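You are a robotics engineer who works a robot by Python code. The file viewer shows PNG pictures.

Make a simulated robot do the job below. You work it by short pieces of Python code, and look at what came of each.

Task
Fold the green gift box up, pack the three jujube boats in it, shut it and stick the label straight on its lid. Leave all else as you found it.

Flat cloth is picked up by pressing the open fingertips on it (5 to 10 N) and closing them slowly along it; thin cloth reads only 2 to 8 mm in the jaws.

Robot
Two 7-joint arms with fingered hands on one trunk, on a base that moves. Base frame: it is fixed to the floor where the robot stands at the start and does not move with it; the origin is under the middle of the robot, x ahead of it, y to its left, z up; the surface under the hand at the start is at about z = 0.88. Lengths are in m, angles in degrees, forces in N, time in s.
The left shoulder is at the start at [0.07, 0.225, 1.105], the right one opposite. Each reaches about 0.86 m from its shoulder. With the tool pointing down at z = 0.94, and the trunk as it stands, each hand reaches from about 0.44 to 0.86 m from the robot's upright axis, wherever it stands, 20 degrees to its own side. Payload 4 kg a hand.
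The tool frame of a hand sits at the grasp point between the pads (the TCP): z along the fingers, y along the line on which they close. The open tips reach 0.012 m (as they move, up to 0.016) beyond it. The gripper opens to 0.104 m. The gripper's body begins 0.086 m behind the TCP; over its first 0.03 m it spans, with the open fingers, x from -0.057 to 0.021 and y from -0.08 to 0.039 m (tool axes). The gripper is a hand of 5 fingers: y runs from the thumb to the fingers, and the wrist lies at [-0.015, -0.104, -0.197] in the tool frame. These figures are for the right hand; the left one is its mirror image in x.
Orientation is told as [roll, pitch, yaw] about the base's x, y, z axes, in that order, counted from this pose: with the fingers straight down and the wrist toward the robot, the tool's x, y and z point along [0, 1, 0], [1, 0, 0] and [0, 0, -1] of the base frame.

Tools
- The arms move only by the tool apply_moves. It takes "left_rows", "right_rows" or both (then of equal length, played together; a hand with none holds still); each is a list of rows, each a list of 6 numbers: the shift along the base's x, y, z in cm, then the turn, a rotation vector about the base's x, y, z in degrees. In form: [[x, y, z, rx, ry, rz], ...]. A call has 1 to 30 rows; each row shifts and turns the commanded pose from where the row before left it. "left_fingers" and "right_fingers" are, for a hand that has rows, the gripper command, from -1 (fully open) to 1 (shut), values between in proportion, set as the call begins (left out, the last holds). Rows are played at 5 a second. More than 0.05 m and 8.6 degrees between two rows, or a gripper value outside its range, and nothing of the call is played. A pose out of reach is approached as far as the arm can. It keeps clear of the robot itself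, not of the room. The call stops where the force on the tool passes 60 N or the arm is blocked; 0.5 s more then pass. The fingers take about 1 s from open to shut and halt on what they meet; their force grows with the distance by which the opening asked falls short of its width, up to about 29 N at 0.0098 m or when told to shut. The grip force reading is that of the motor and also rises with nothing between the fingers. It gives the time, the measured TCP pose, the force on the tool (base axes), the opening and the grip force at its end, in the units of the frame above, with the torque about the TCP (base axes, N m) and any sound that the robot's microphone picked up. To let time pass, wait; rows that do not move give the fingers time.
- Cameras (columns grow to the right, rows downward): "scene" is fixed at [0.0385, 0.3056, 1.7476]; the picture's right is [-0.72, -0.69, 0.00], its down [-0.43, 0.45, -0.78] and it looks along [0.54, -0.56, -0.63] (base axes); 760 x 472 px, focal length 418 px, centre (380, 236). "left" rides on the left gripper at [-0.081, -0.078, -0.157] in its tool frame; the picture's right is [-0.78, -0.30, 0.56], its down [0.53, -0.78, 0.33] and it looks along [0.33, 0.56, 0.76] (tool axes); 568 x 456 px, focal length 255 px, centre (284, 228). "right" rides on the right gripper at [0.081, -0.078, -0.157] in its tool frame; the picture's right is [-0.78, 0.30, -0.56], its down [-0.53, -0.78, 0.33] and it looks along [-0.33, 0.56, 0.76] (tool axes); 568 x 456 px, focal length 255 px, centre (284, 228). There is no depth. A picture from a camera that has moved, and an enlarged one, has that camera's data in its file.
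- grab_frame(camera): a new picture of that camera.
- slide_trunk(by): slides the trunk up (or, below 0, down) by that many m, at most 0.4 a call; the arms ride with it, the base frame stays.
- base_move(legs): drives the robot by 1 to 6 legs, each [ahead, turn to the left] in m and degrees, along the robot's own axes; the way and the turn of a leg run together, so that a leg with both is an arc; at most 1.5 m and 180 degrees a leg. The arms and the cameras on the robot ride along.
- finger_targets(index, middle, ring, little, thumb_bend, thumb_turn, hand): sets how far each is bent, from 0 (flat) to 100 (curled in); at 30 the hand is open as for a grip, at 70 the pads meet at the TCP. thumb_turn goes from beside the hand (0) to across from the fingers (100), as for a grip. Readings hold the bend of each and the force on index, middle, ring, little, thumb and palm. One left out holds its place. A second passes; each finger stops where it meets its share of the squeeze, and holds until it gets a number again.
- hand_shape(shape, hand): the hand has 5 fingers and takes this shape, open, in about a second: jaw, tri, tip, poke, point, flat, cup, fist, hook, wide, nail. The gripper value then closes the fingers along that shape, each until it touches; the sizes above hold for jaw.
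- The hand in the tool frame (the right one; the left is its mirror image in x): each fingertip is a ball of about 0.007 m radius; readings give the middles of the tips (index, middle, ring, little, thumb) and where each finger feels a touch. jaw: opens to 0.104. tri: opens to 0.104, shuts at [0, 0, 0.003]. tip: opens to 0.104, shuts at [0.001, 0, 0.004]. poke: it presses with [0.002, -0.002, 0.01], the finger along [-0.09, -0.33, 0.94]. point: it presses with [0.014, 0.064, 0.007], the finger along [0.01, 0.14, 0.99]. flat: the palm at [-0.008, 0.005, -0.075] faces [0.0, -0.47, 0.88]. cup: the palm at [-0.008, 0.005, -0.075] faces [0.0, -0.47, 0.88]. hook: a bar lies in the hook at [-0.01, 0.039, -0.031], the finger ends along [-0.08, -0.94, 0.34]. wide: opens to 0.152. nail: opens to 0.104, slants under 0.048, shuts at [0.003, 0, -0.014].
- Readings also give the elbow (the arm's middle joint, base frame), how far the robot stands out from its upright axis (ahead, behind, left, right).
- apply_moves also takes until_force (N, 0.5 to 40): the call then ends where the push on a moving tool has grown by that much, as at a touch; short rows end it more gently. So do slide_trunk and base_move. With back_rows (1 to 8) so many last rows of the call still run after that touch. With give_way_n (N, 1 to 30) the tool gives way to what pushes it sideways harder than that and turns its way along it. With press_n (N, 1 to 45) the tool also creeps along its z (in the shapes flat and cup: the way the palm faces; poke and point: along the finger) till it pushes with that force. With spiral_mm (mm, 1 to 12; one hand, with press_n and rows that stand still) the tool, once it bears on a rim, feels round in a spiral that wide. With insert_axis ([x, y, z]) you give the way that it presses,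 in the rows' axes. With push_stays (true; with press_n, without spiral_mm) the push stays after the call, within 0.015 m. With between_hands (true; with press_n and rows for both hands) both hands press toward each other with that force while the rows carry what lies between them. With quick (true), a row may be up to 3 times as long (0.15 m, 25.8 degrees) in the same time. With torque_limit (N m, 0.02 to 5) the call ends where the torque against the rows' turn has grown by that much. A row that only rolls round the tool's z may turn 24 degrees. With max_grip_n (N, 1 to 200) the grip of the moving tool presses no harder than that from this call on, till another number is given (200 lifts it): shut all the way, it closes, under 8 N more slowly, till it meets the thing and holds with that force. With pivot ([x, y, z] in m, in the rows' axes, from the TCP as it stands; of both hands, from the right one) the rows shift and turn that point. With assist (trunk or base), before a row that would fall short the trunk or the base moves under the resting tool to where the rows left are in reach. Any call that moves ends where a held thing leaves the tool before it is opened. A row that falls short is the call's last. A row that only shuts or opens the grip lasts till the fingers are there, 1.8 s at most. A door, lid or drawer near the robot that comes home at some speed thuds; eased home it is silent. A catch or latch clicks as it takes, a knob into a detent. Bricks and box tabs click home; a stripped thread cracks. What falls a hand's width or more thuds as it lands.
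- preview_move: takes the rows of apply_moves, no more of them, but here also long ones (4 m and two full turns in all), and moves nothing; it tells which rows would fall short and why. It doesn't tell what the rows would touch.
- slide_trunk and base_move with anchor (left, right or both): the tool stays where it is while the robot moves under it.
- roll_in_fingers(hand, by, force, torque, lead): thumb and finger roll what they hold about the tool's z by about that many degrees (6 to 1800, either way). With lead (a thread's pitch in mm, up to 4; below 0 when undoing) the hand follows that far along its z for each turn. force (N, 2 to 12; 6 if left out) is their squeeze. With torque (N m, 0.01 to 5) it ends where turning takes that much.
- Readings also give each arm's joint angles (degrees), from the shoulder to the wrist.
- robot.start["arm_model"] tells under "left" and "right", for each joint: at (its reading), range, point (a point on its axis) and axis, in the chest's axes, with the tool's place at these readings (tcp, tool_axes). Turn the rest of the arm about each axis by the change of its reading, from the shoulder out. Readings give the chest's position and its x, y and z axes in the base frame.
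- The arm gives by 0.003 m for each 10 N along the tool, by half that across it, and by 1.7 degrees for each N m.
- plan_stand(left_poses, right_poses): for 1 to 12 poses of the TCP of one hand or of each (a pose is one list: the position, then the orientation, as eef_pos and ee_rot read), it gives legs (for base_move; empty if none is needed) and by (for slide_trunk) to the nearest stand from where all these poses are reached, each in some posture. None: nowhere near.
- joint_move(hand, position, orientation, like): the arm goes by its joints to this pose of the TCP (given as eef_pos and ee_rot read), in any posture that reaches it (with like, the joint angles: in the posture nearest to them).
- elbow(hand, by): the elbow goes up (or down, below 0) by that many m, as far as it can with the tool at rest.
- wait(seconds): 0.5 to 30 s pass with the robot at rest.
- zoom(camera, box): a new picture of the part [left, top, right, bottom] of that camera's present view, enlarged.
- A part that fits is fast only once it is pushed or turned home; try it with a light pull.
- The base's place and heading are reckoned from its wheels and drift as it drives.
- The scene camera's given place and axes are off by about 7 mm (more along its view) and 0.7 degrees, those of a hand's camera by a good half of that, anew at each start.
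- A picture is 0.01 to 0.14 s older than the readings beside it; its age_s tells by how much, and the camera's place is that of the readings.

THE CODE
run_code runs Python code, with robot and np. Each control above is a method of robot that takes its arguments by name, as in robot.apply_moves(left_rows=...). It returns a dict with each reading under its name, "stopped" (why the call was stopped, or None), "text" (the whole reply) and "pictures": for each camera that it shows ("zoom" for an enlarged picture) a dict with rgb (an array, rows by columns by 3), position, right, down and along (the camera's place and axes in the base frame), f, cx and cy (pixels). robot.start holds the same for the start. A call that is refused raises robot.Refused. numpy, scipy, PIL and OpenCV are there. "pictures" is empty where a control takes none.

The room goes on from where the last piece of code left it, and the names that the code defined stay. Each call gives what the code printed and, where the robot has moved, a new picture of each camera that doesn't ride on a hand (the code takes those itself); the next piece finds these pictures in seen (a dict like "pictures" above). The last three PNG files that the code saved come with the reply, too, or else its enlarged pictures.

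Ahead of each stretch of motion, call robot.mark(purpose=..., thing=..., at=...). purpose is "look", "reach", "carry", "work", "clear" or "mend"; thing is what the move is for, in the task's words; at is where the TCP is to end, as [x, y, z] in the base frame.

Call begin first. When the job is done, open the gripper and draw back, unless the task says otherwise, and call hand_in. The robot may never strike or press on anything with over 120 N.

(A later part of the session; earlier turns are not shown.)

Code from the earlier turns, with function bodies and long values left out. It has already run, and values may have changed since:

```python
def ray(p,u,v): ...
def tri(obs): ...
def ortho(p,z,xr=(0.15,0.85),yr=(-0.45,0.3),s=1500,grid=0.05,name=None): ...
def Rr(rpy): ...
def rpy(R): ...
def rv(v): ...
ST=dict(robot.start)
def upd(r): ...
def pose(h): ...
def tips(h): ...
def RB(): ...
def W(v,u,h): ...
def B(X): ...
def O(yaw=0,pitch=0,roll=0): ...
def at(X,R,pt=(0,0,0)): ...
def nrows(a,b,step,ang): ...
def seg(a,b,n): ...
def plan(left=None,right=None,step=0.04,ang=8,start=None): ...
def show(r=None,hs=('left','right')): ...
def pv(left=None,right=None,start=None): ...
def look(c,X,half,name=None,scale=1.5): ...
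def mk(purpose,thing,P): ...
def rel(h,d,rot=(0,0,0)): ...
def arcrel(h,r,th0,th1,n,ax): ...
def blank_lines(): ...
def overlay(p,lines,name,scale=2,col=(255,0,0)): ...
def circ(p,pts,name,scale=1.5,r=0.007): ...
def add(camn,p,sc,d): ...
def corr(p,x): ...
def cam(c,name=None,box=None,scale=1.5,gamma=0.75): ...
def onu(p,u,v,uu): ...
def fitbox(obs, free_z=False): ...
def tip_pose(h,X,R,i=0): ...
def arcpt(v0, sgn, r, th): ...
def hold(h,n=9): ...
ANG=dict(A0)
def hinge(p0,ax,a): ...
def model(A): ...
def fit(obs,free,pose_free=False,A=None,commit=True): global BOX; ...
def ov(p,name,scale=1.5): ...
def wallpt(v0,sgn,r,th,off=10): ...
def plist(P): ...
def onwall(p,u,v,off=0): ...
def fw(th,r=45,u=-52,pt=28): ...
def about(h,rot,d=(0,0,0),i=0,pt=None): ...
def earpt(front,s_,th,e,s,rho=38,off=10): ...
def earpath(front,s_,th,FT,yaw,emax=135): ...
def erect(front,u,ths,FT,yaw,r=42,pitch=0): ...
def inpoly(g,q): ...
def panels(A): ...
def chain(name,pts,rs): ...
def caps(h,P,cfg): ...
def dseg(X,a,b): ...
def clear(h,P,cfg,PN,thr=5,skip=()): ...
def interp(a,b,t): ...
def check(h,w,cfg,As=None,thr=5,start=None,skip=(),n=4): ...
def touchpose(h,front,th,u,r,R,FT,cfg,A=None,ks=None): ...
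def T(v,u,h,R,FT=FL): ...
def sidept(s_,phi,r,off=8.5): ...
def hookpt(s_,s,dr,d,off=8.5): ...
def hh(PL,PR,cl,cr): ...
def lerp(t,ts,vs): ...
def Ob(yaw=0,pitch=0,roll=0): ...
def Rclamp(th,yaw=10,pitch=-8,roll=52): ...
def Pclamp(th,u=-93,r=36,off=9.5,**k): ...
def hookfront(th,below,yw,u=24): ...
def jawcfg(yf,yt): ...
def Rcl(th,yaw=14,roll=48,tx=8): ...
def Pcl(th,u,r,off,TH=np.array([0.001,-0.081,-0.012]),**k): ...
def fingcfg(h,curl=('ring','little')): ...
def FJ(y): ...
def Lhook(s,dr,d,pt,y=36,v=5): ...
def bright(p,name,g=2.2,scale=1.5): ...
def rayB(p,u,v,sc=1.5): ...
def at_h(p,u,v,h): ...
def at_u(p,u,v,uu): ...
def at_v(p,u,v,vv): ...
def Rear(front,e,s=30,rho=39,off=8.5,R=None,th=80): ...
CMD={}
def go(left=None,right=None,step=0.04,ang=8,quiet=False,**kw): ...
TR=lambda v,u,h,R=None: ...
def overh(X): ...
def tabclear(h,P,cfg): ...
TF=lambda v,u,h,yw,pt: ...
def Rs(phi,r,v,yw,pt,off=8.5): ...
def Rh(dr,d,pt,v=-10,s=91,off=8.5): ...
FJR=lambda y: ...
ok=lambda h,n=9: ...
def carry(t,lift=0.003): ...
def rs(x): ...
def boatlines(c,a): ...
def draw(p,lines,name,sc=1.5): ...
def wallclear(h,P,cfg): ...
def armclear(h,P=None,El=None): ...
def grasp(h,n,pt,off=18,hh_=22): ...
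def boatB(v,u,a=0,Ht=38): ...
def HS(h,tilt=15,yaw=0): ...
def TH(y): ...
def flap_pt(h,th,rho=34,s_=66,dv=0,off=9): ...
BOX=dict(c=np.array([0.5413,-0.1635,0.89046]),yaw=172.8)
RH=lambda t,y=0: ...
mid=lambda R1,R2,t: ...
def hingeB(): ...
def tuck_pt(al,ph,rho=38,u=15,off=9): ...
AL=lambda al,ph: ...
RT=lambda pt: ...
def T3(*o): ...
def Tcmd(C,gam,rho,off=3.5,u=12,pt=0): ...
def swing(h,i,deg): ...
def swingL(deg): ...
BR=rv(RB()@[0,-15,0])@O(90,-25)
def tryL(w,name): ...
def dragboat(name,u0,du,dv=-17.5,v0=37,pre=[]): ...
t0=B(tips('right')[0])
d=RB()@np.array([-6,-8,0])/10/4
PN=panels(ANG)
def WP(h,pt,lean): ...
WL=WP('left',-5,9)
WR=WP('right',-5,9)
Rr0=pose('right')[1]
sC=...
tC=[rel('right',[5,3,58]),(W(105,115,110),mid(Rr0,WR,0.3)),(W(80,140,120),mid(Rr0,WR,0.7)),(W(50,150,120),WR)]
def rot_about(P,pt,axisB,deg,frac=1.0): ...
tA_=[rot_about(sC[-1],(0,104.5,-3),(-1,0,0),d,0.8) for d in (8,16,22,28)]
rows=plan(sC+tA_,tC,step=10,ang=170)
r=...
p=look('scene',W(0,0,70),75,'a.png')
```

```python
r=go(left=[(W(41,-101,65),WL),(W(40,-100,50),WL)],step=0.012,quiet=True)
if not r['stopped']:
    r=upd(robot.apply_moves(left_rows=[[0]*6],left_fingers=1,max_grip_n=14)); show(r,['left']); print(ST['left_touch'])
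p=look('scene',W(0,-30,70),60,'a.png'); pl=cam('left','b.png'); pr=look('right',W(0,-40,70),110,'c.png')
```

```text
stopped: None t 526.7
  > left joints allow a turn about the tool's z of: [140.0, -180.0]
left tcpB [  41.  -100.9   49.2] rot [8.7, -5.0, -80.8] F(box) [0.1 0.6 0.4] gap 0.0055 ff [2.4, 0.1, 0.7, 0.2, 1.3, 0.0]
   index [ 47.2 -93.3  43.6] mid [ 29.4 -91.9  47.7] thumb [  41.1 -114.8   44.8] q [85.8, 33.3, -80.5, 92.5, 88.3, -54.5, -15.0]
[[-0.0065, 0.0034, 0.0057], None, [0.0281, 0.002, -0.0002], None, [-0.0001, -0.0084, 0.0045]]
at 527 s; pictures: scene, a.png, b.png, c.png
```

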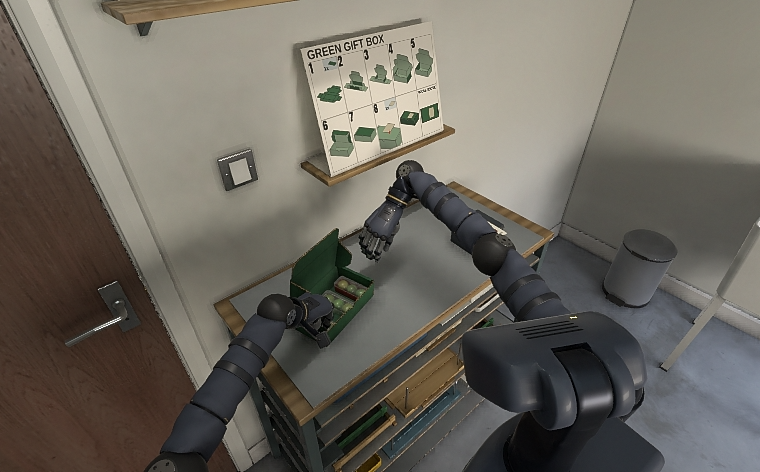

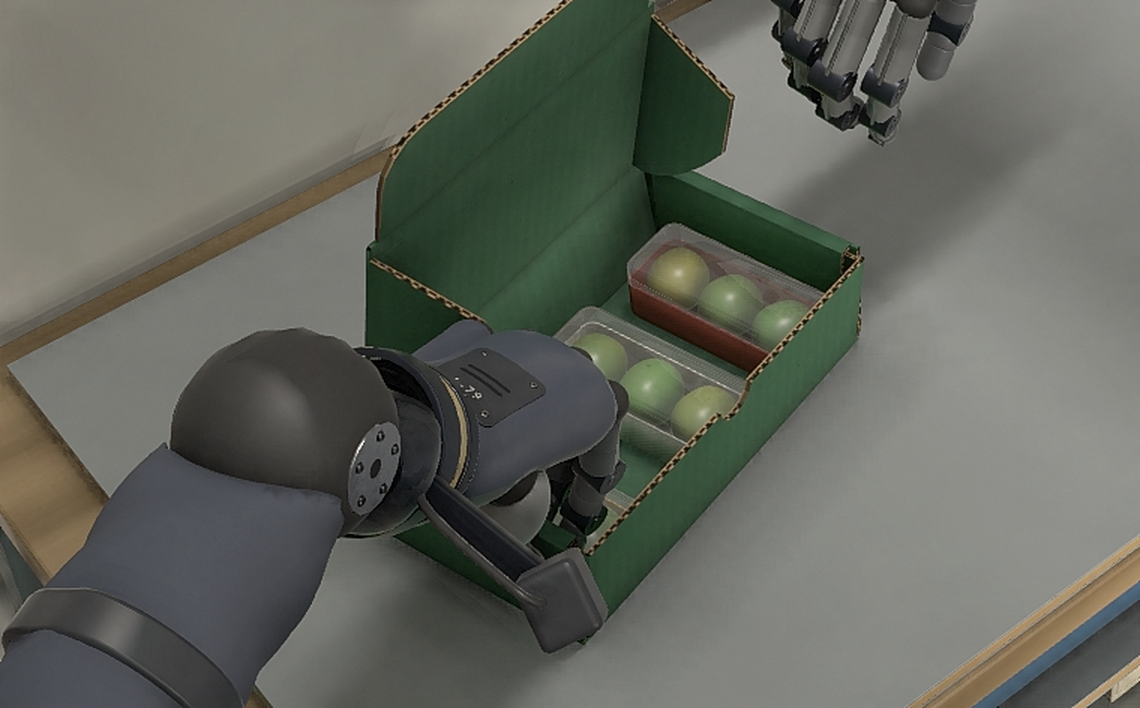

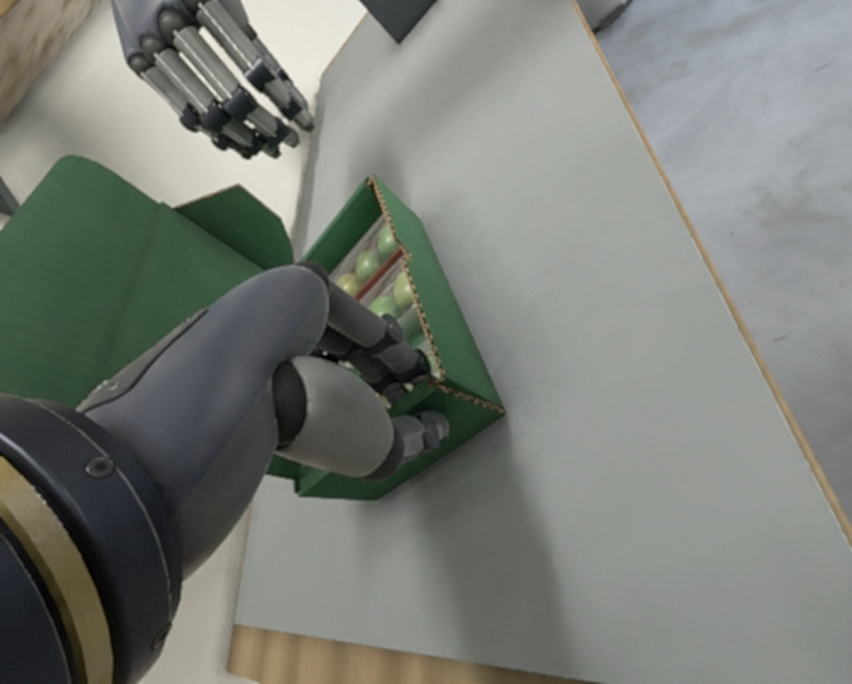

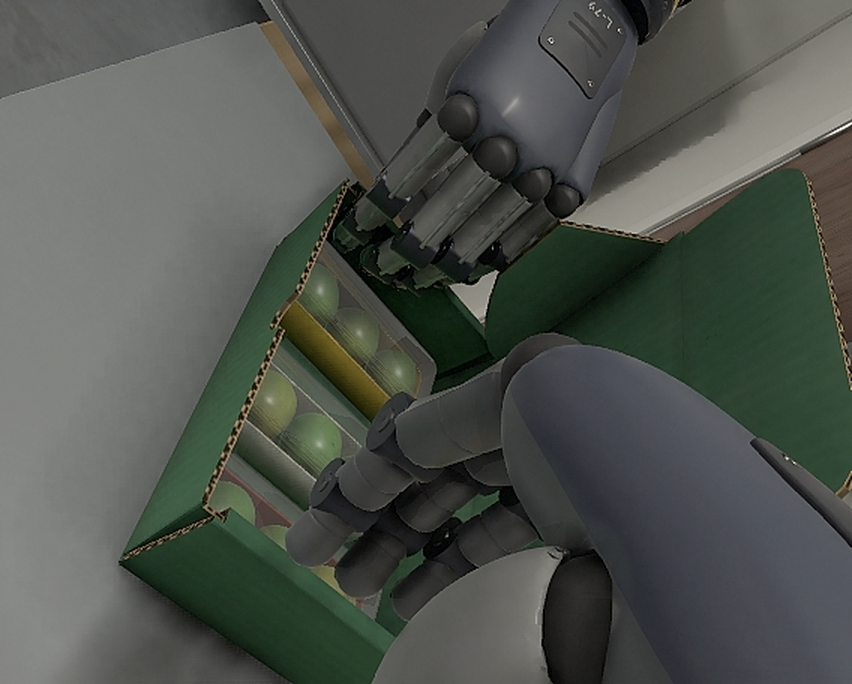

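```python
P0=CMD['left']
r=upd(robot.apply_moves(left_rows=[[0]*6]*2)); print(ST['left_finger forces'],ST['left_gripper_force'])
tA_=[rot_about(P0,(0,103,-3),(-1,0,0),d,0.9) for d in (6,12,17,20,22,24,25)]
mk('mend','green gift box (tilt it so the boats slide)',tA_[-1])
if not r['stopped'] and ST['left_finger forces'][4]>5:
    r=go(left=tA_,step=0.012)
p=look('scene',W(0,0,80),70,'a.png'); pl=cam('left','b.png'); pr=look('right',W(0,0,70),130,'c.png')
```

```text
[7.0, 4.0, 2.7, 0.5, 13.5, 0.1] 14.5
stopped: None t 530.0
  > left joints allow a turn about the tool's z of: [40.0, -130.0]
left tcpB [ 41.1 -58.1 132.9] rot [8.5, 17.2, -80.7] F(box) [ 0.1 -0.1 -0.4] gap 0.0035 ff [7.7, 4.9, 2.2, 0.2, 14.2, 0.0]
   index [ 47.9 -52.3 125.8] mid [ 29.1 -51.1 128.8] thumb [ 40.5 -70.7 133.7] q [102.4, 10.1, -84.3, 64.8, 96.2, -81.2, -18.5]
at 530 s; pictures: scene, a.png, b.png, c.png
```

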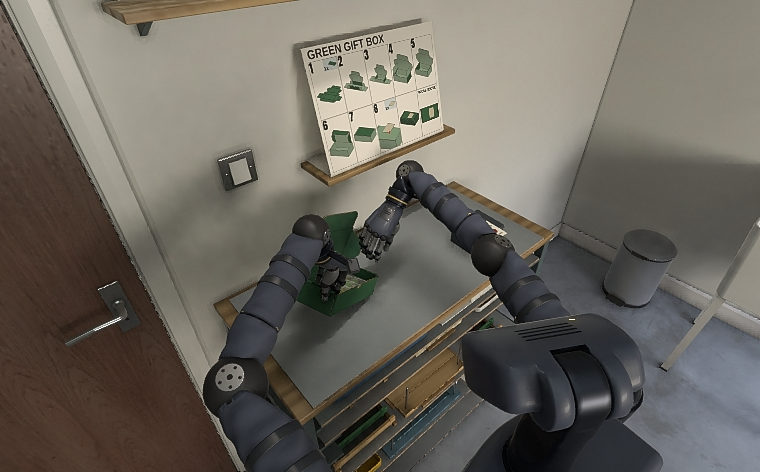

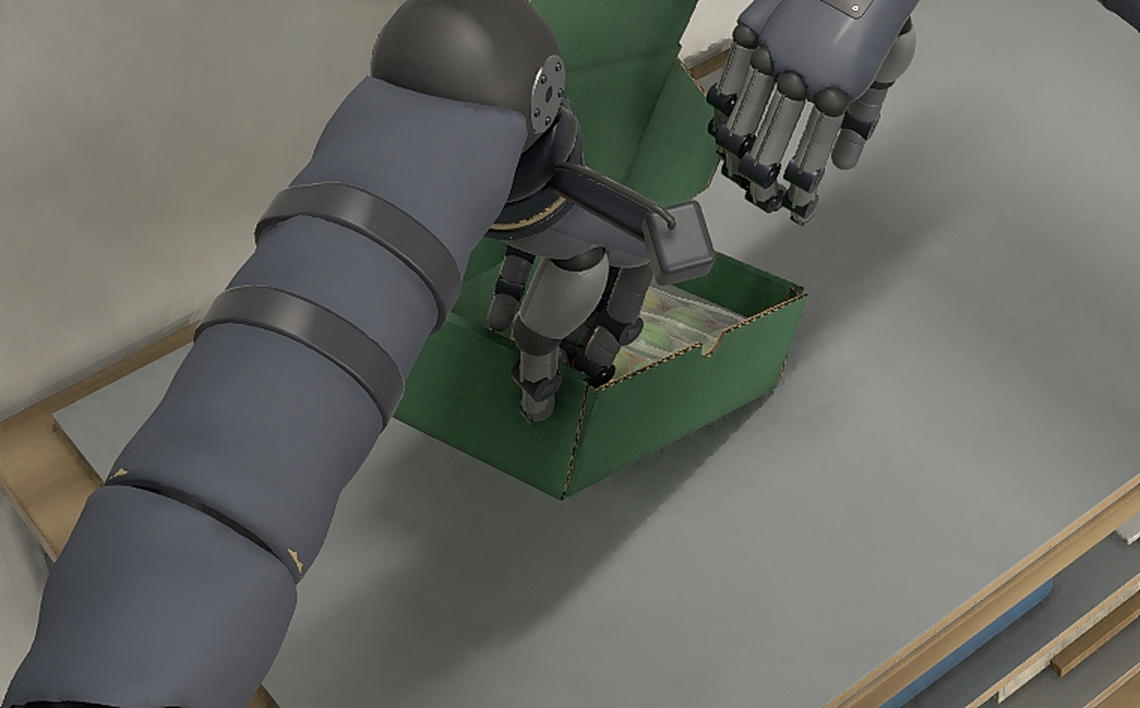

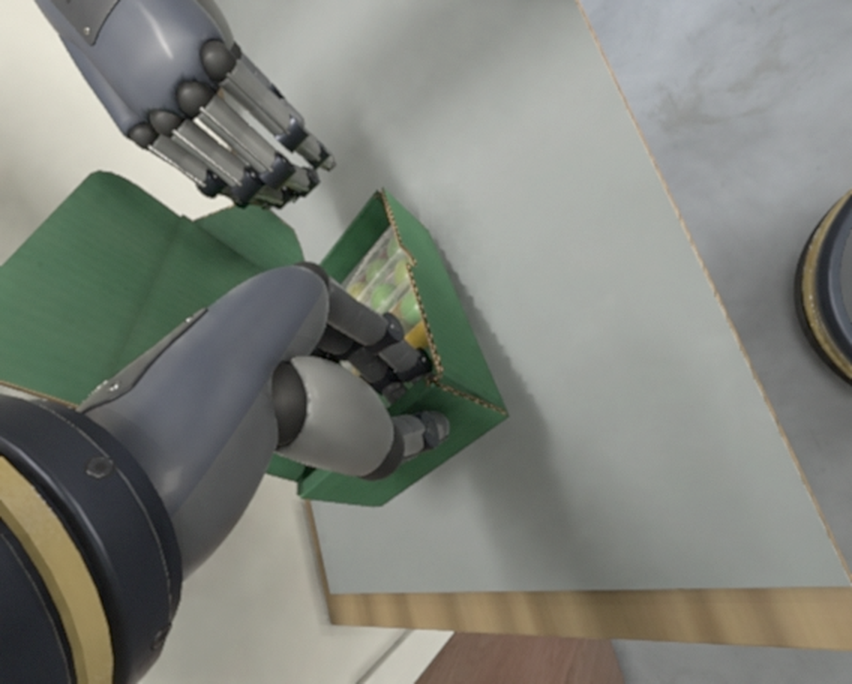

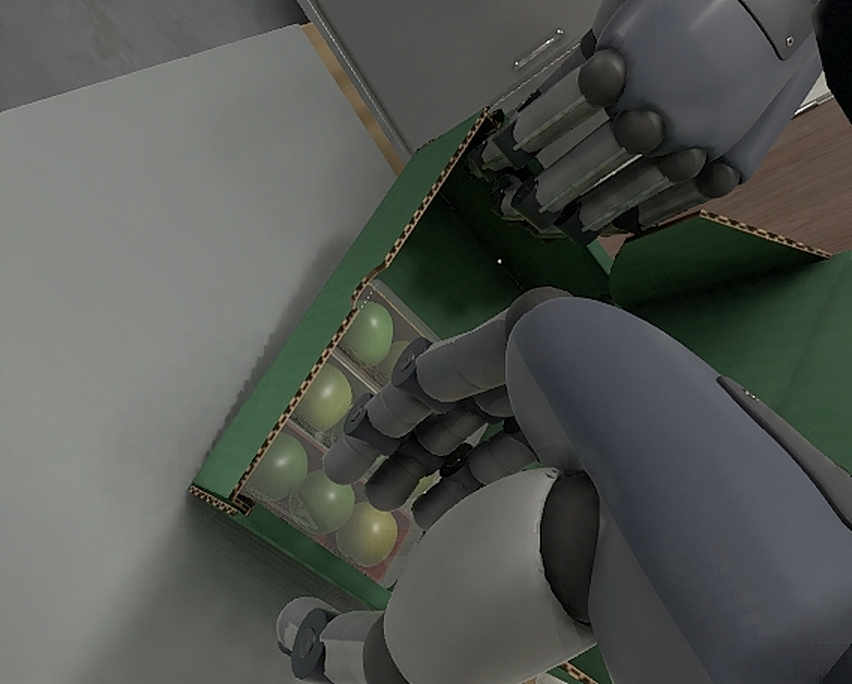

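```python
w=[rot_about(P0,(0,103,-3),(-1,0,0),d,0.9) for d in (18,10,4,1,-0.2)]
mk('mend','green gift box (set it flat)',w[-1])
r=go(left=w,step=0.016)
def tiltB(P,ro,pi,yw=0,frac=0.85):
    X=W(-61,-104.5,-3); a=np.array([ro,-pi,0.]); 
    Qy=rv([0,0,yw]); Q=rv(RB()@a); 
    return (X+Qy@Q@(P[0]-X),Qy@rv(frac*RB()@a)@P[1])
PR=(W(40,100,50),WR)
for yw in (0,-10):
    tb=[tiltB(PR,8,1,yw*0.3),tiltB(PR,15,6,yw*0.7),tiltB(PR,18,14,yw),tiltB(PR,20,17,yw)]
    print([B(x[0]) for x in tb])
    rows=plan(None,[(W(55,102,85),WR),PR]+tb,step=10,ang=170); r_=robot.preview_move(**rows); print(yw,r_['text'].split('\n')[0][:300])
p=look('scene',W(0,0,80),70,'a.png'); pr=look('right',W(0,0,40),130,'c.png')
```

```text
stopped: None t 532.0
  > left joints allow a turn about the tool's z of: [140.0, -190.0]
left tcpB [ 38.9 -98.9  50.8] rot [8.7, -5.3, -80.8] F(box) [-0.2  0.2 -1.7] gap 0.0035 ff [7.6, 5.0, 1.8, 0.2, 13.9, 0.0]
   index [ 44.9 -91.3  46.6] mid [ 27.  -92.   49.2] thumb [  38.3 -110.9   46.7] q [85.8, 33.3, -80.4, 92.0, 88.8, -54.3, -15.7]
[array([38.8, 90.5, 79.7]), array([ 31.2,  78. , 111.2]), array([ 16.7,  70. , 132.5]), array([ 10. ,  64.8, 142.4])]
0 right hand would fall short: row 5, 6 (row 5: the arm is stretched; short by 0.017 m and 5.0 degrees; no clear posture reaches the last pose from here; it does with the base 0.1 m ahead and 0.0 to the left; it does with the tool turned by [6.0, -29.0, 6.0] degrees about the base axes; with assist th
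[array([48.9, 85. , 79.7]), array([ 52.7,  65.4, 111.2]), array([ 45.8,  53.9, 132.5]), array([ 38.4,  49.8, 142.4])]
-10 every row is in reach
at 532 s; pictures: scene, a.png, c.png
```

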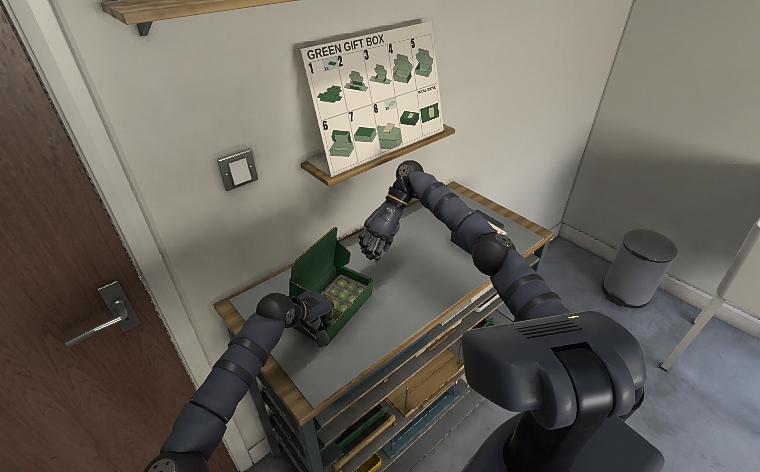

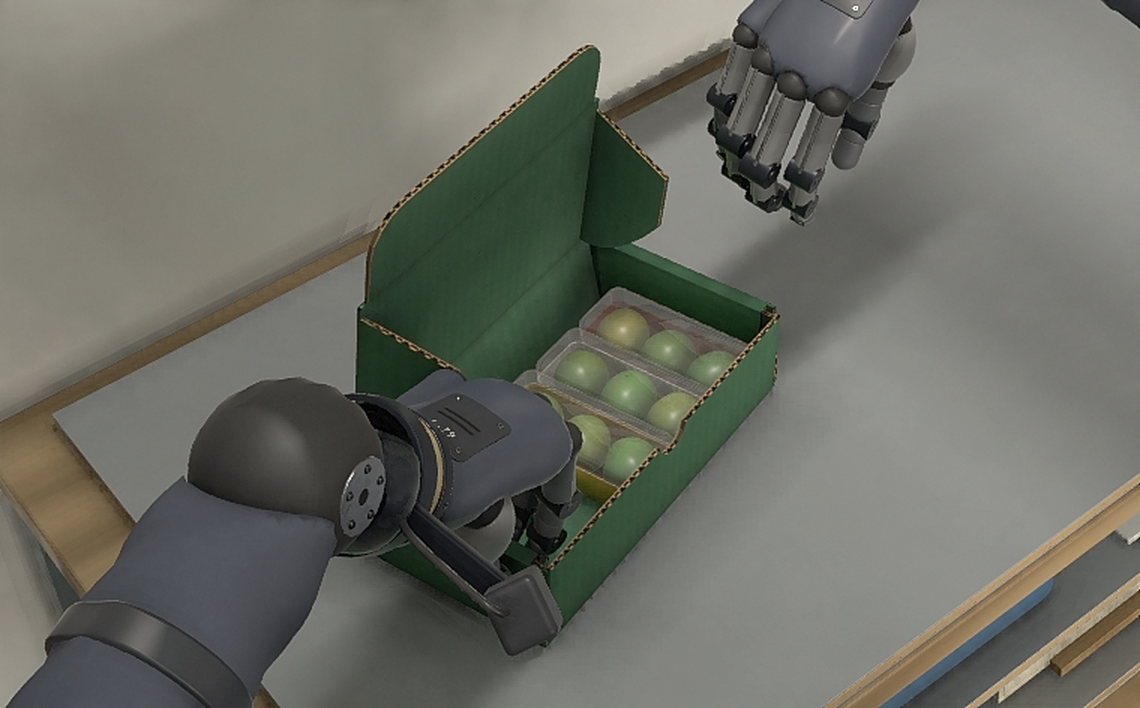

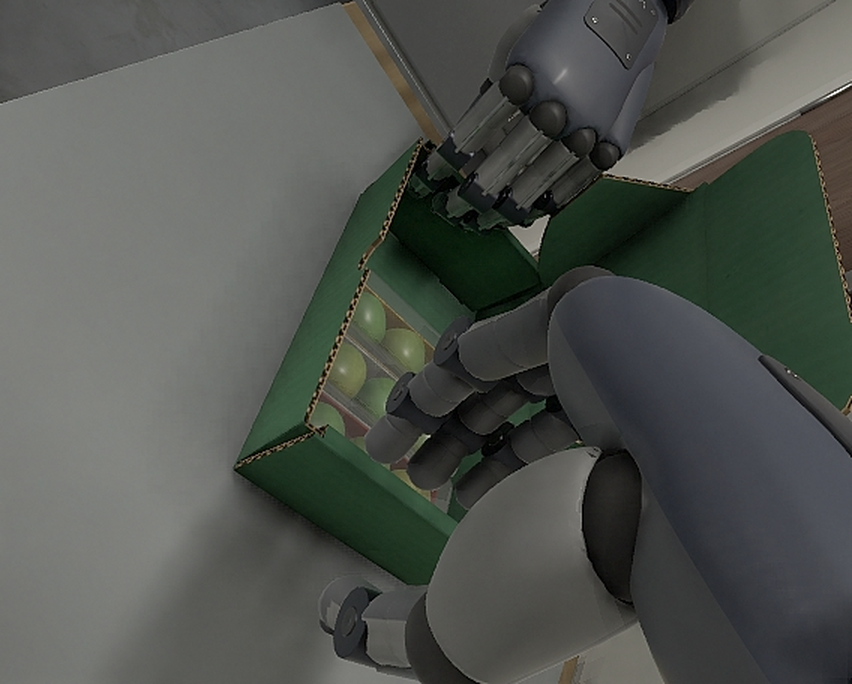

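```python
a=fit([(p,1.5,{'FtopL':(777,314),'cFL':(774,386),'FtopR':(550,571),'lidtipR':(360,306),'lidtipL':(597,99),'dL1':(666,177),'nR':(657,450),'nL':(685,420)})],['l','dL'],True)
WL=WP('left',-5,9); WR=WP('right',-5,11)
sD=[(W(45,-100,62),WL),(W(62,-104,84),WL),(W(78,-160,100),WL),(W(55,-225,108),WL)]
tD=[(W(62,135,105),WR),(W(62,104,88),WR),(W(46,100,66),WR),(W(41,100,50),WR)]
ANG['dR']=92
check('left',sD,jawcfg(20,21),thr=6); check('right',tD,jawcfg(20,21),thr=6)
rows=plan(sD,tD,step=10,ang=170); r=robot.preview_move(**rows); print(r['text'].split('\n')[0][:300])
```

```text
{'l': 12.3, 'dL': 93.3} c [ 0.6555 -0.1575  0.8905] yaw 191.8 res [ 0.5  0.3  0.2 -0.4 -0.2 -0.2 -0.5  3.1  0.2 -0.2 -0.2 -0.2  0.4 -0.4
 -0.5  0. ]
0 {'index-front': 4.4}
1 {'index-front': 3.1}
2 {}
3 {}
0 {}
1 {}
2 {'index-front': 4.8}
3 {'index-front': 4.7}
every row is in reach
at 532 s; pictures: scene
```

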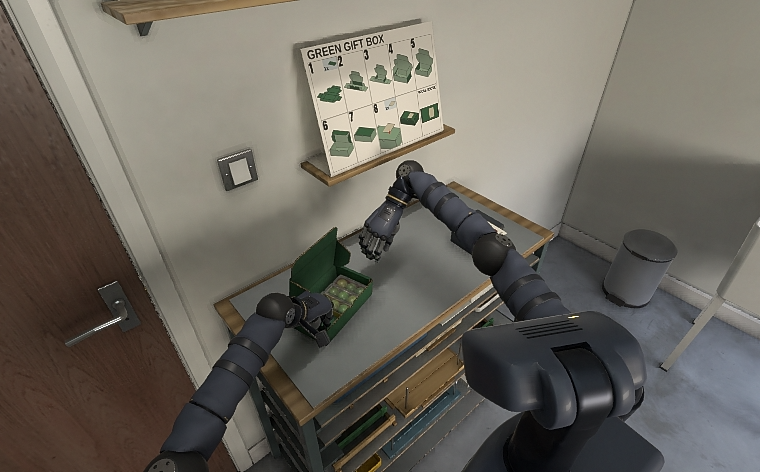

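```python
mk('mend','green gift box (pinch its right wall to tilt the boats back)',tD[-1])
r=upd(robot.apply_moves(left_rows=[[0]*6]*2,left_fingers=0.5)); CMD['left']=None
if not r['stopped']:
    r=go(left=sD,right=tD,step=0.025,right_fingers=0.45)
p=look('scene',W(0,0,70),65,'a.png'); pl=cam('left','b.png'); pr=cam('right','c.png')
```

```text
stopped: None t 536.7
  > left joints allow a turn about the tool's z of: [160.0, -170.0]
  > right joints allow a turn about the tool's z of: [240.0, -10.0]
left tcpB [  54.7 -227.2  105.3] rot [9.5, -5.0, -78.7] F(box) [ 0.2 -1.  -1.4] gap 0.0241 ff [0.1, 0.0, 0.0, 0.0, 0.1, 0.0]
   index [  59.6 -206.5  101.7] mid [  43.2 -207.1  104.9] thumb [  54.3 -248.   100.5] q [88.9, 53.9, -74.7, 108.6, 95.9, -61.0, -16.6]
right tcpB [ 41.8 102.2  49. ] rot [-10.9, -3.4, 102.7] F(box) [ 0.1 -0.7  1.6] gap 0.0287 ff [2.5, 0.0, 0.0, 0.0, 0.0, 0.1]
   index [46.9 79.7 45.9] mid [30.9 79.9 49.5] thumb [ 41.1 123.9  44.7] q [86.8, 22.0, -73.4, 37.1, 117.4, -92.3, -98.9]
at 537 s; pictures: scene, a.png, b.png, c.png
```

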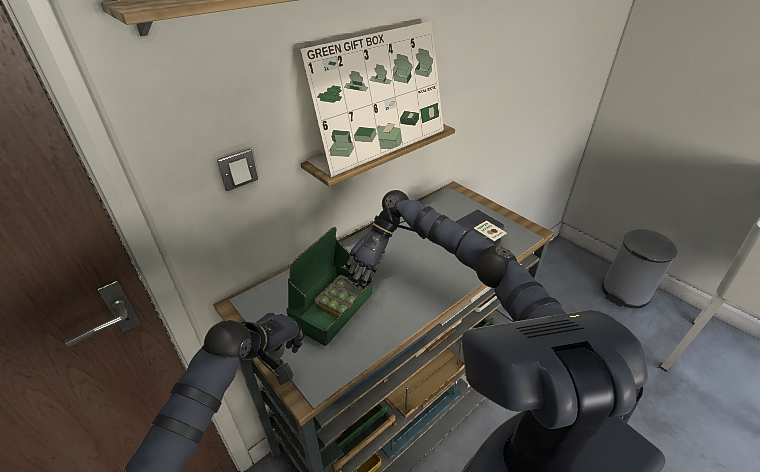

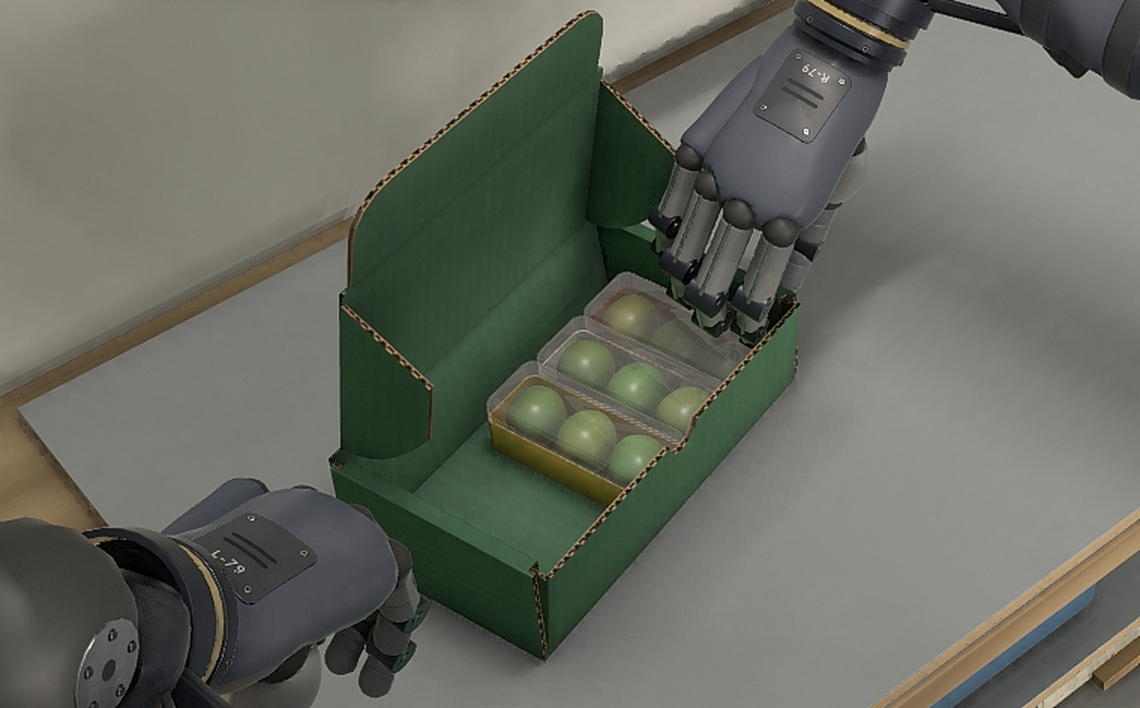

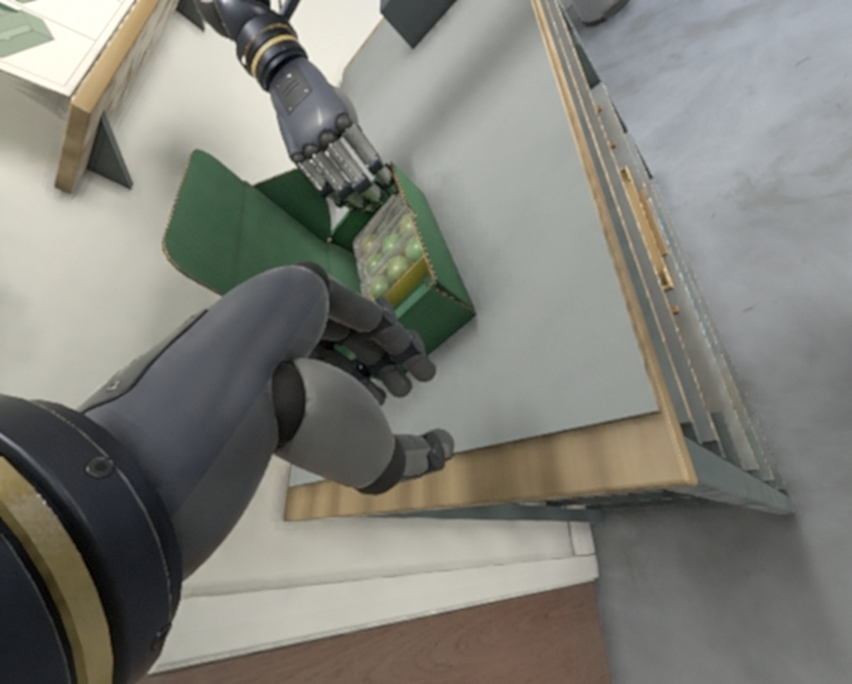

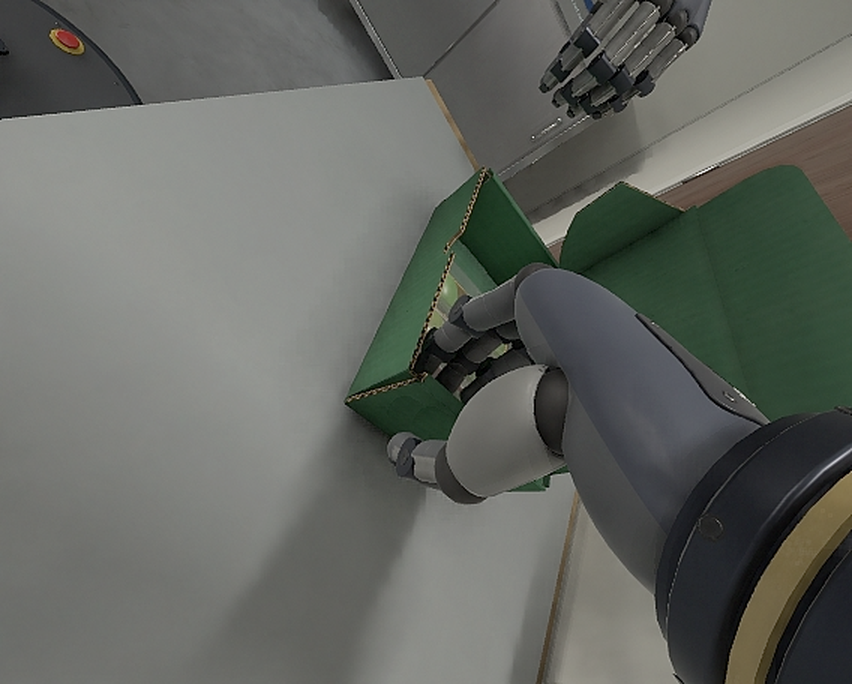

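```python
P,R=pose('right'); print([None if t is None else B(P+R@np.array(t)) for t in ST['right_touch']])
r=go(right=[(W(40,100,54),WR)],step=0.004,quiet=True)
if not r['stopped']:
    r=upd(robot.apply_moves(right_rows=[[0]*6],right_fingers=1,max_grip_n=20))
    r=upd(robot.apply_moves(right_rows=[[0]*6]*2)); show(r,['right'])
    P,R=pose('right'); print([None if t is None else B(P+R@np.array(t)) for t in ST['right_touch']])
p=look('scene',W(0,0,70),65,'a.png')
```

```text
[array([50. , 78.4, 37.7]), None, None, None, None]
stopped: None t 539.9
  > right joints allow a turn about the tool's z of: [240.0, -10.0]
right tcpB [ 39.8 101.2  48.9] rot [-10.9, -3.2, 102.7] F(box) [-0.7 -0.8  0.7] gap 0.0059 ff [8.3, 5.8, 3.8, 0.1, 17.6, 0.1]
   index [45.  90.3 44.6] mid [29.3 89.3 47.6] thumb [ 39.  108.8  47. ] q [87.2, 21.4, -73.4, 35.9, 117.2, -92.8, -99.3]
[array([45.5, 95.2, 45.4]), array([28.9, 94.6, 46.9]), array([12.3, 94.9, 54.4]), None, array([ 38.8, 104.4,  44.9])]
at 540 s; pictures: scene, a.png
```

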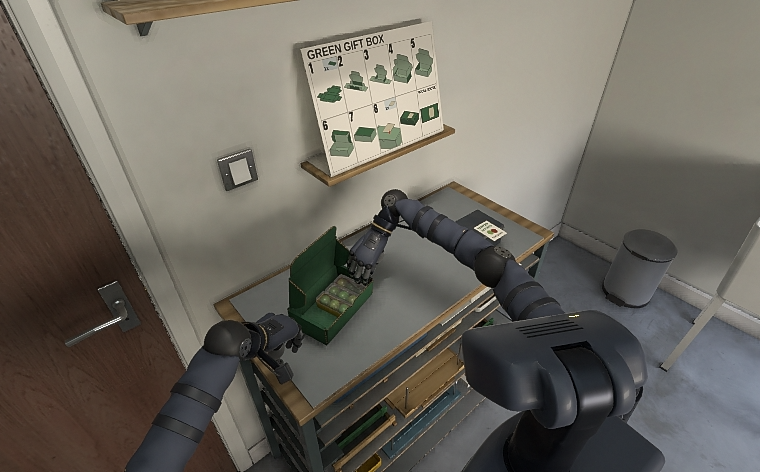

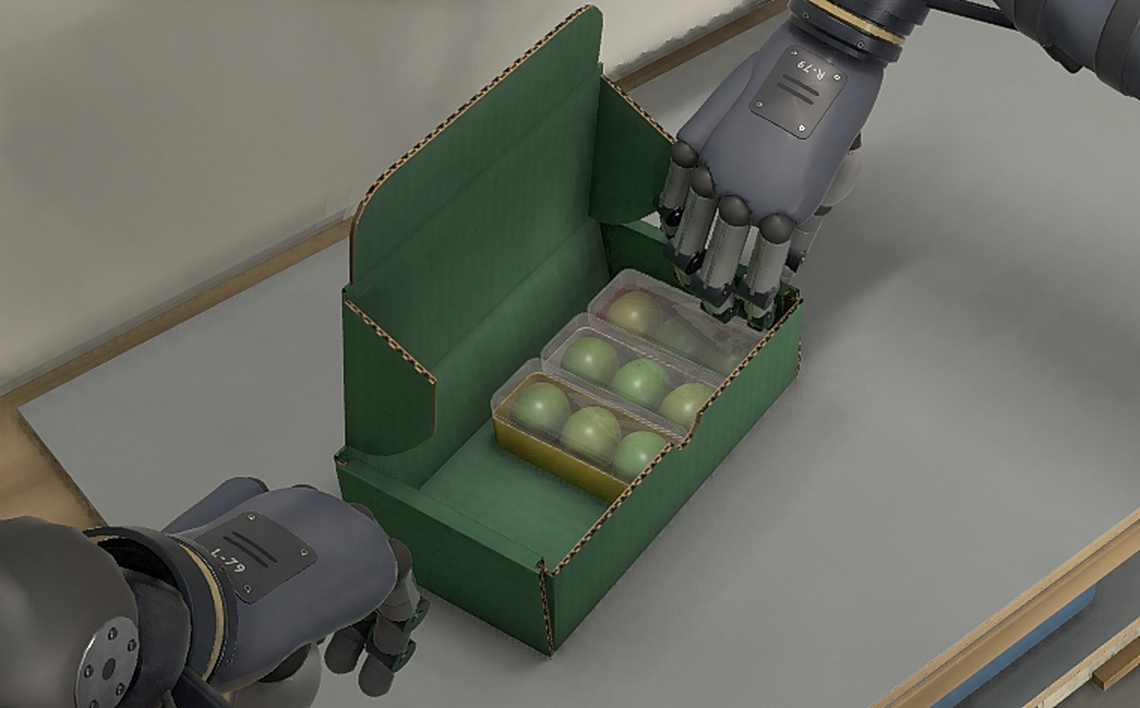

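```python
PR=CMD['right']; BOX2=dict(BOX)
tb=[tiltB(PR,5,1,-3,0.95),tiltB(PR,11,5,-9,0.95),tiltB(PR,14,11,-13,0.95),tiltB(PR,16.5,14.5,-13,0.95),tiltB(PR,18,16,-13,0.95)]
rows=plan(None,tb,step=10,ang=170); r=robot.preview_move(**rows); print(r['text'].split('\n')[0][:300])
if r['text'].startswith('every'):
    mk('mend','green gift box (tilt it so the boats slide back)',tb[-1])
    r=go(right=tb,step=0.012)
p=look('scene',W(0,0,90),70,'a.png'); pl=cam('left','b.png'); pr=cam('right','c.png')
```

```text
every row is in reach
stopped: None t 542.7
  > right joints allow a turn about the tool's z of: [190.0, 0.0]
right tcpB [ 49.4  48.2 135.2] rot [4.7, 13.4, 91.0] F(box) [ 0.6  0.2 -1.8] gap 0.0058 ff [10.2, 5.3, 2.2, 0.0, 17.1, 0.0]
   index [ 52.5  37.8 129.5] mid [ 37.2  41.3 127.6] thumb [ 51.8  56.8 135.1] q [99.4, 10.4, -79.7, 33.6, 109.7, -101.7, -69.9]
at 543 s; pictures: scene, a.png, b.png, c.png
```

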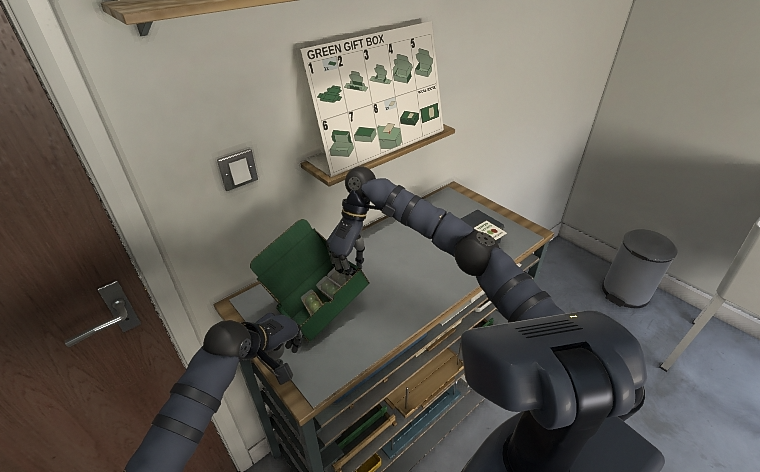

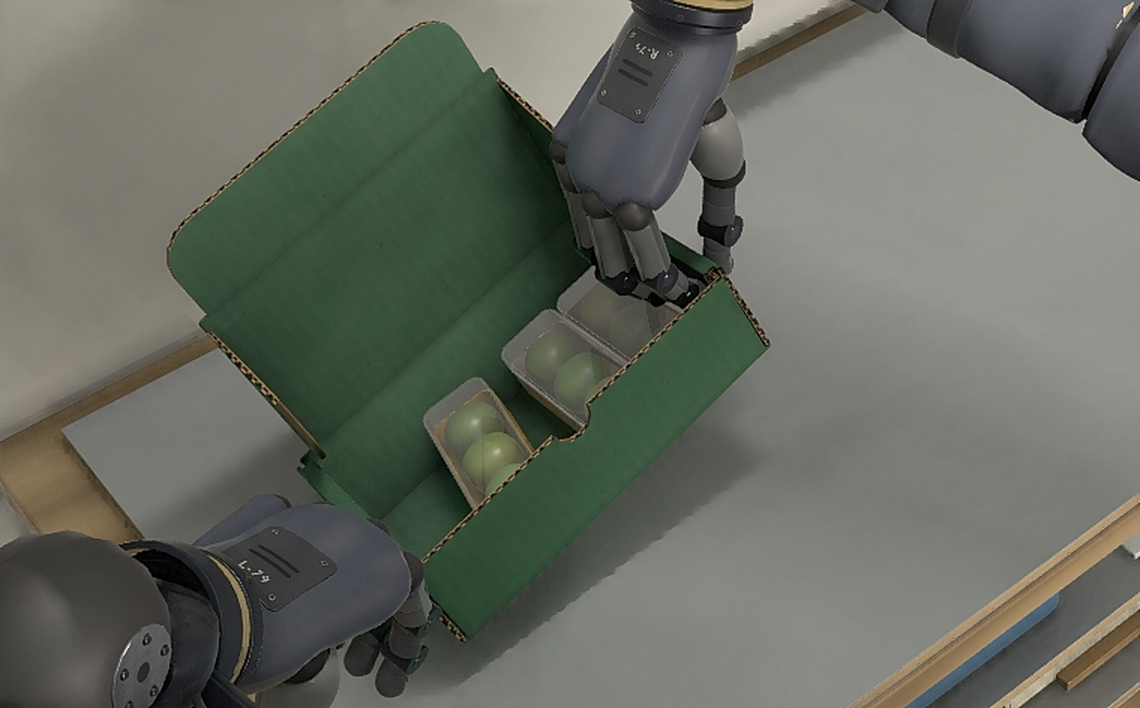

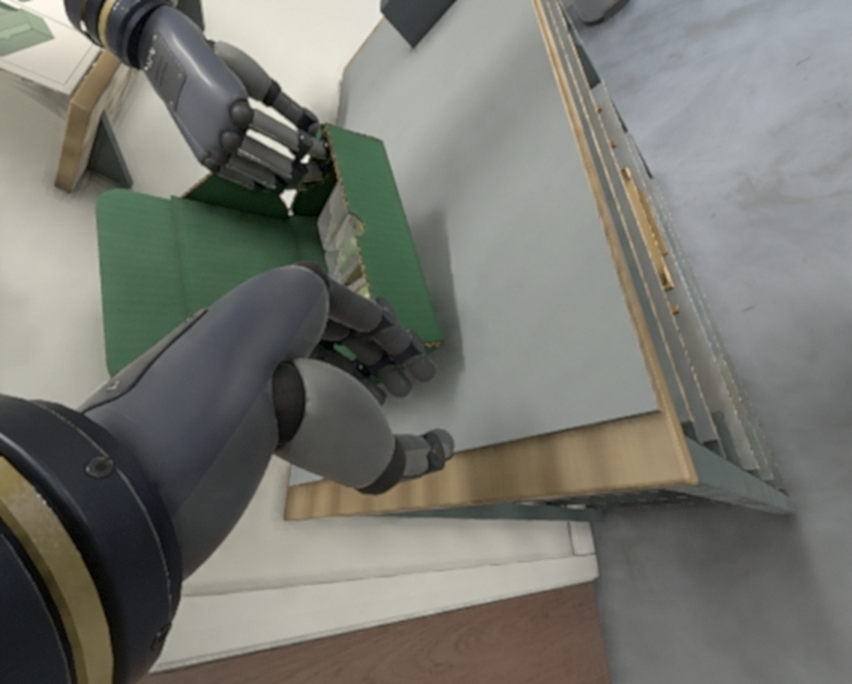

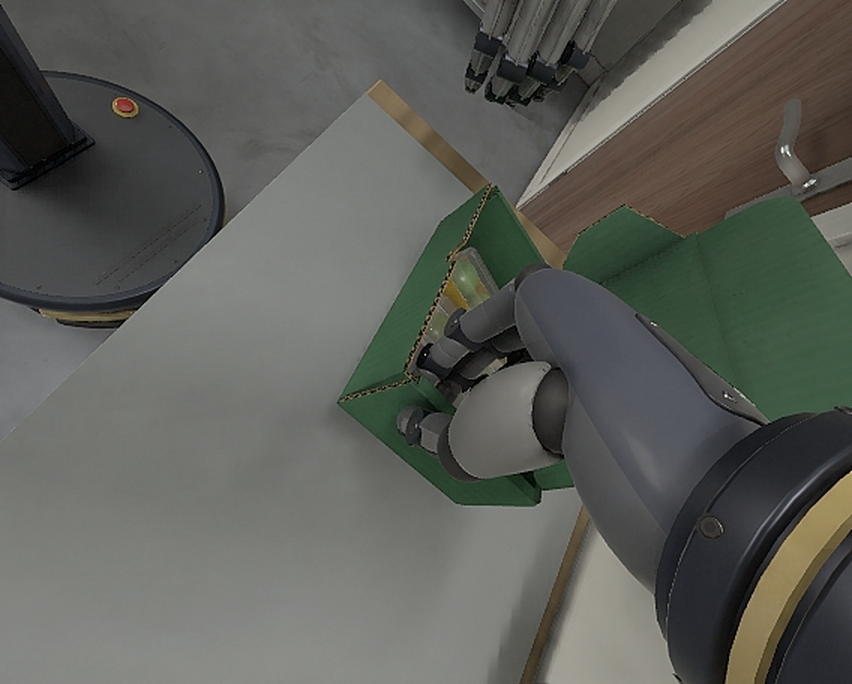

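```python
A=dict(ANG); A.update(tx=18,ty=-16,dz=45)
obs=[(p,1.5,{'FtopL':(722,276),'cFL':(768,345),'cFR':(465,638),'BtopR':(300,466),'lidtipR':(202,324),'lidtipL':(492,70),'nR':(553,438),'nL':(590,404)}),(pr,1.5,{'cFL':(341,402),'FtopR':(489,186),'FtopL':(409,373),'lidtipR':(694,236)})]
BOX=dict(BOX2); a=fit(obs,['l','tx','ty','dz'],True,A=A)
Rg=rv([ANG['tx'],ANG['ty'],0]); print('down slope dir',np.round(Rg.T@[0,0,-1],3))
def boatT(v,u,Ht=37):
    L,Wd=98.5,38; return [[W(*(Rg@np.array([v+x*L/2,u+y*Wd/2,z])+[0,0,ANG['dz']])) for x,y in((1,1),(1,-1),(-1,-1),(-1,1),(1,1))] for z in(Ht,)]
def inbox(p,u,v,hh_):
    o=Rg.T@(B(p['position'])-[0,0,ANG['dz']]); d=Rg.T@RB().T@ray(p,u/1.5,v/1.5); return np.round(o+d*(hh_-o[2])/d[2],1)
p2=look('scene',W(-20,20,80),35,'b.png')
draw(p,boatT(9,76.5)+boatT(9,38.5)+boatT(-8.5,-20),'a.png')
for n,x in (('Y',(424,417)),('Y',(476,377)),('W',(501,352)),('W',(548,309)),('R',(557,305))): print(n,inbox(p,*x,37))
```

```text
{'l': 10.8, 'tx': 18.6, 'ty': -15.0, 'dz': 46.4} c [ 0.6491 -0.1392  0.8905] yaw 173.9 res [-1.2  0.2 -1.6  1.1  1.5 -0.1  0.1 -1.5 -1.5 -0.1  0.  -0.8 -0.4 -0.8
 -1.2 -0.7 -3.3 -0.7 -0.6 -0.2 -4.7  1.3 -1.9 -0.3]
down slope dir [-0.254 -0.315 -0.915]
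Y [-45.4 -40.4  37. ]
Y [-40.1  -7.9  37. ]
W [-41.3  10.3  37. ]
W [-40.8  43.4  37. ]
R [-38.   47.9  37. ]
at 543 s; pictures: b.png, a.png
```

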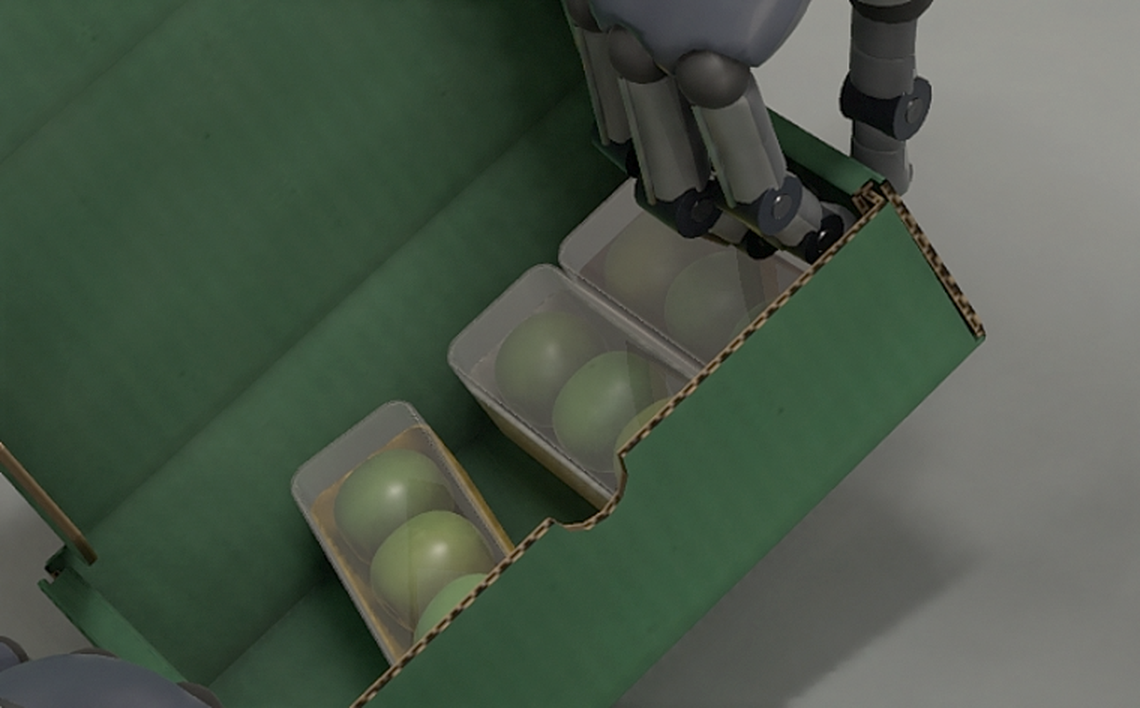

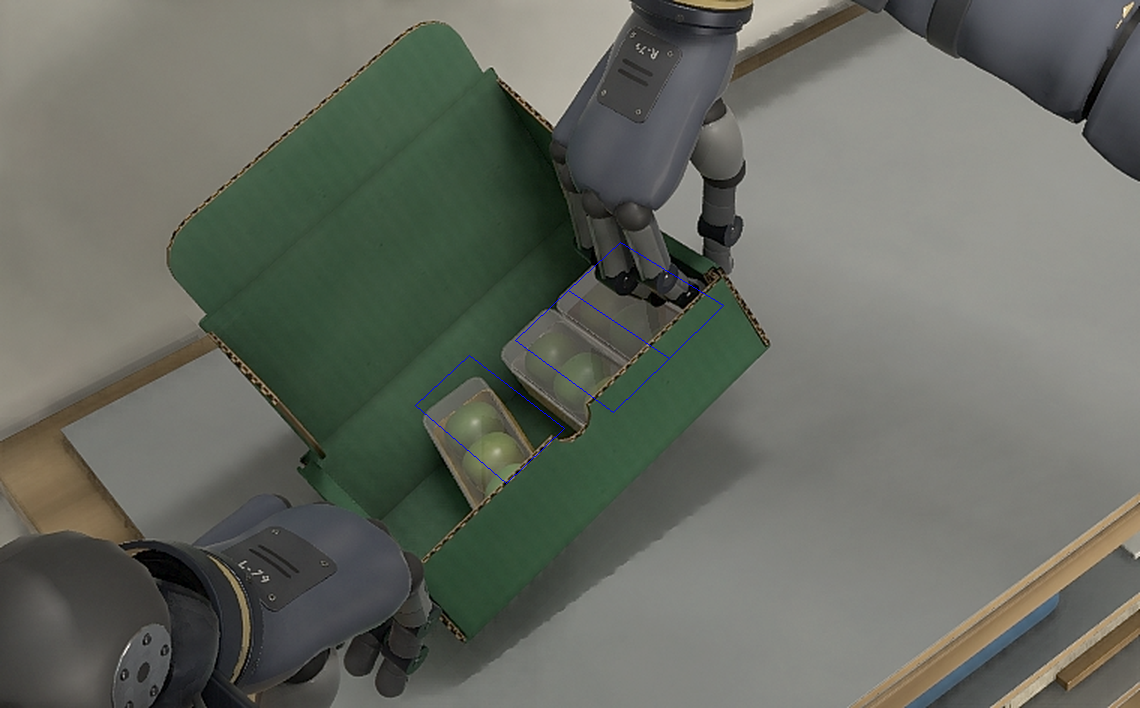

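```python
for n,x in (('Yl',(293,487)),('Yl2',(385,655)),('Yr',(412,407)),('Yr2',(500,555)),('Wl',(449,358)),('Wl2',(600,505)),('Wr',(552,266)),('Wr2',(700,372)),('Rl',(560,255)),('notchL',(624,455)),('notchR',(549,519))): print(n,inbox(p2,*x,57 if 'notch' in n else 37))
Xc=W(*(Rg@np.array([0,0,37])+[0,0,ANG['dz']]))
pl=look('left',Xc,55,'a.png'); pr=look('right',Xc,70,'c.png')
```

```text
Yl [-43.3 -41.8  37. ]
Yl2 [ 33.  -58.1  37. ]
Yr [-33.5  -7.   37. ]
Yr2 [ 35.7 -22.1  37. ]
Wl [-38.2   8.9  37. ]
Wl2 [48.5  2.4 37. ]
Wr [-36.9  44.6  37. ]
Wr2 [38.  43.8 37. ]
Rl [-38.1  48.2  37. ]
notchL [65.9 11.2 57. ]
notchR [ 63.8 -11.7  57. ]
at 543 s; pictures: a.png, c.png
```

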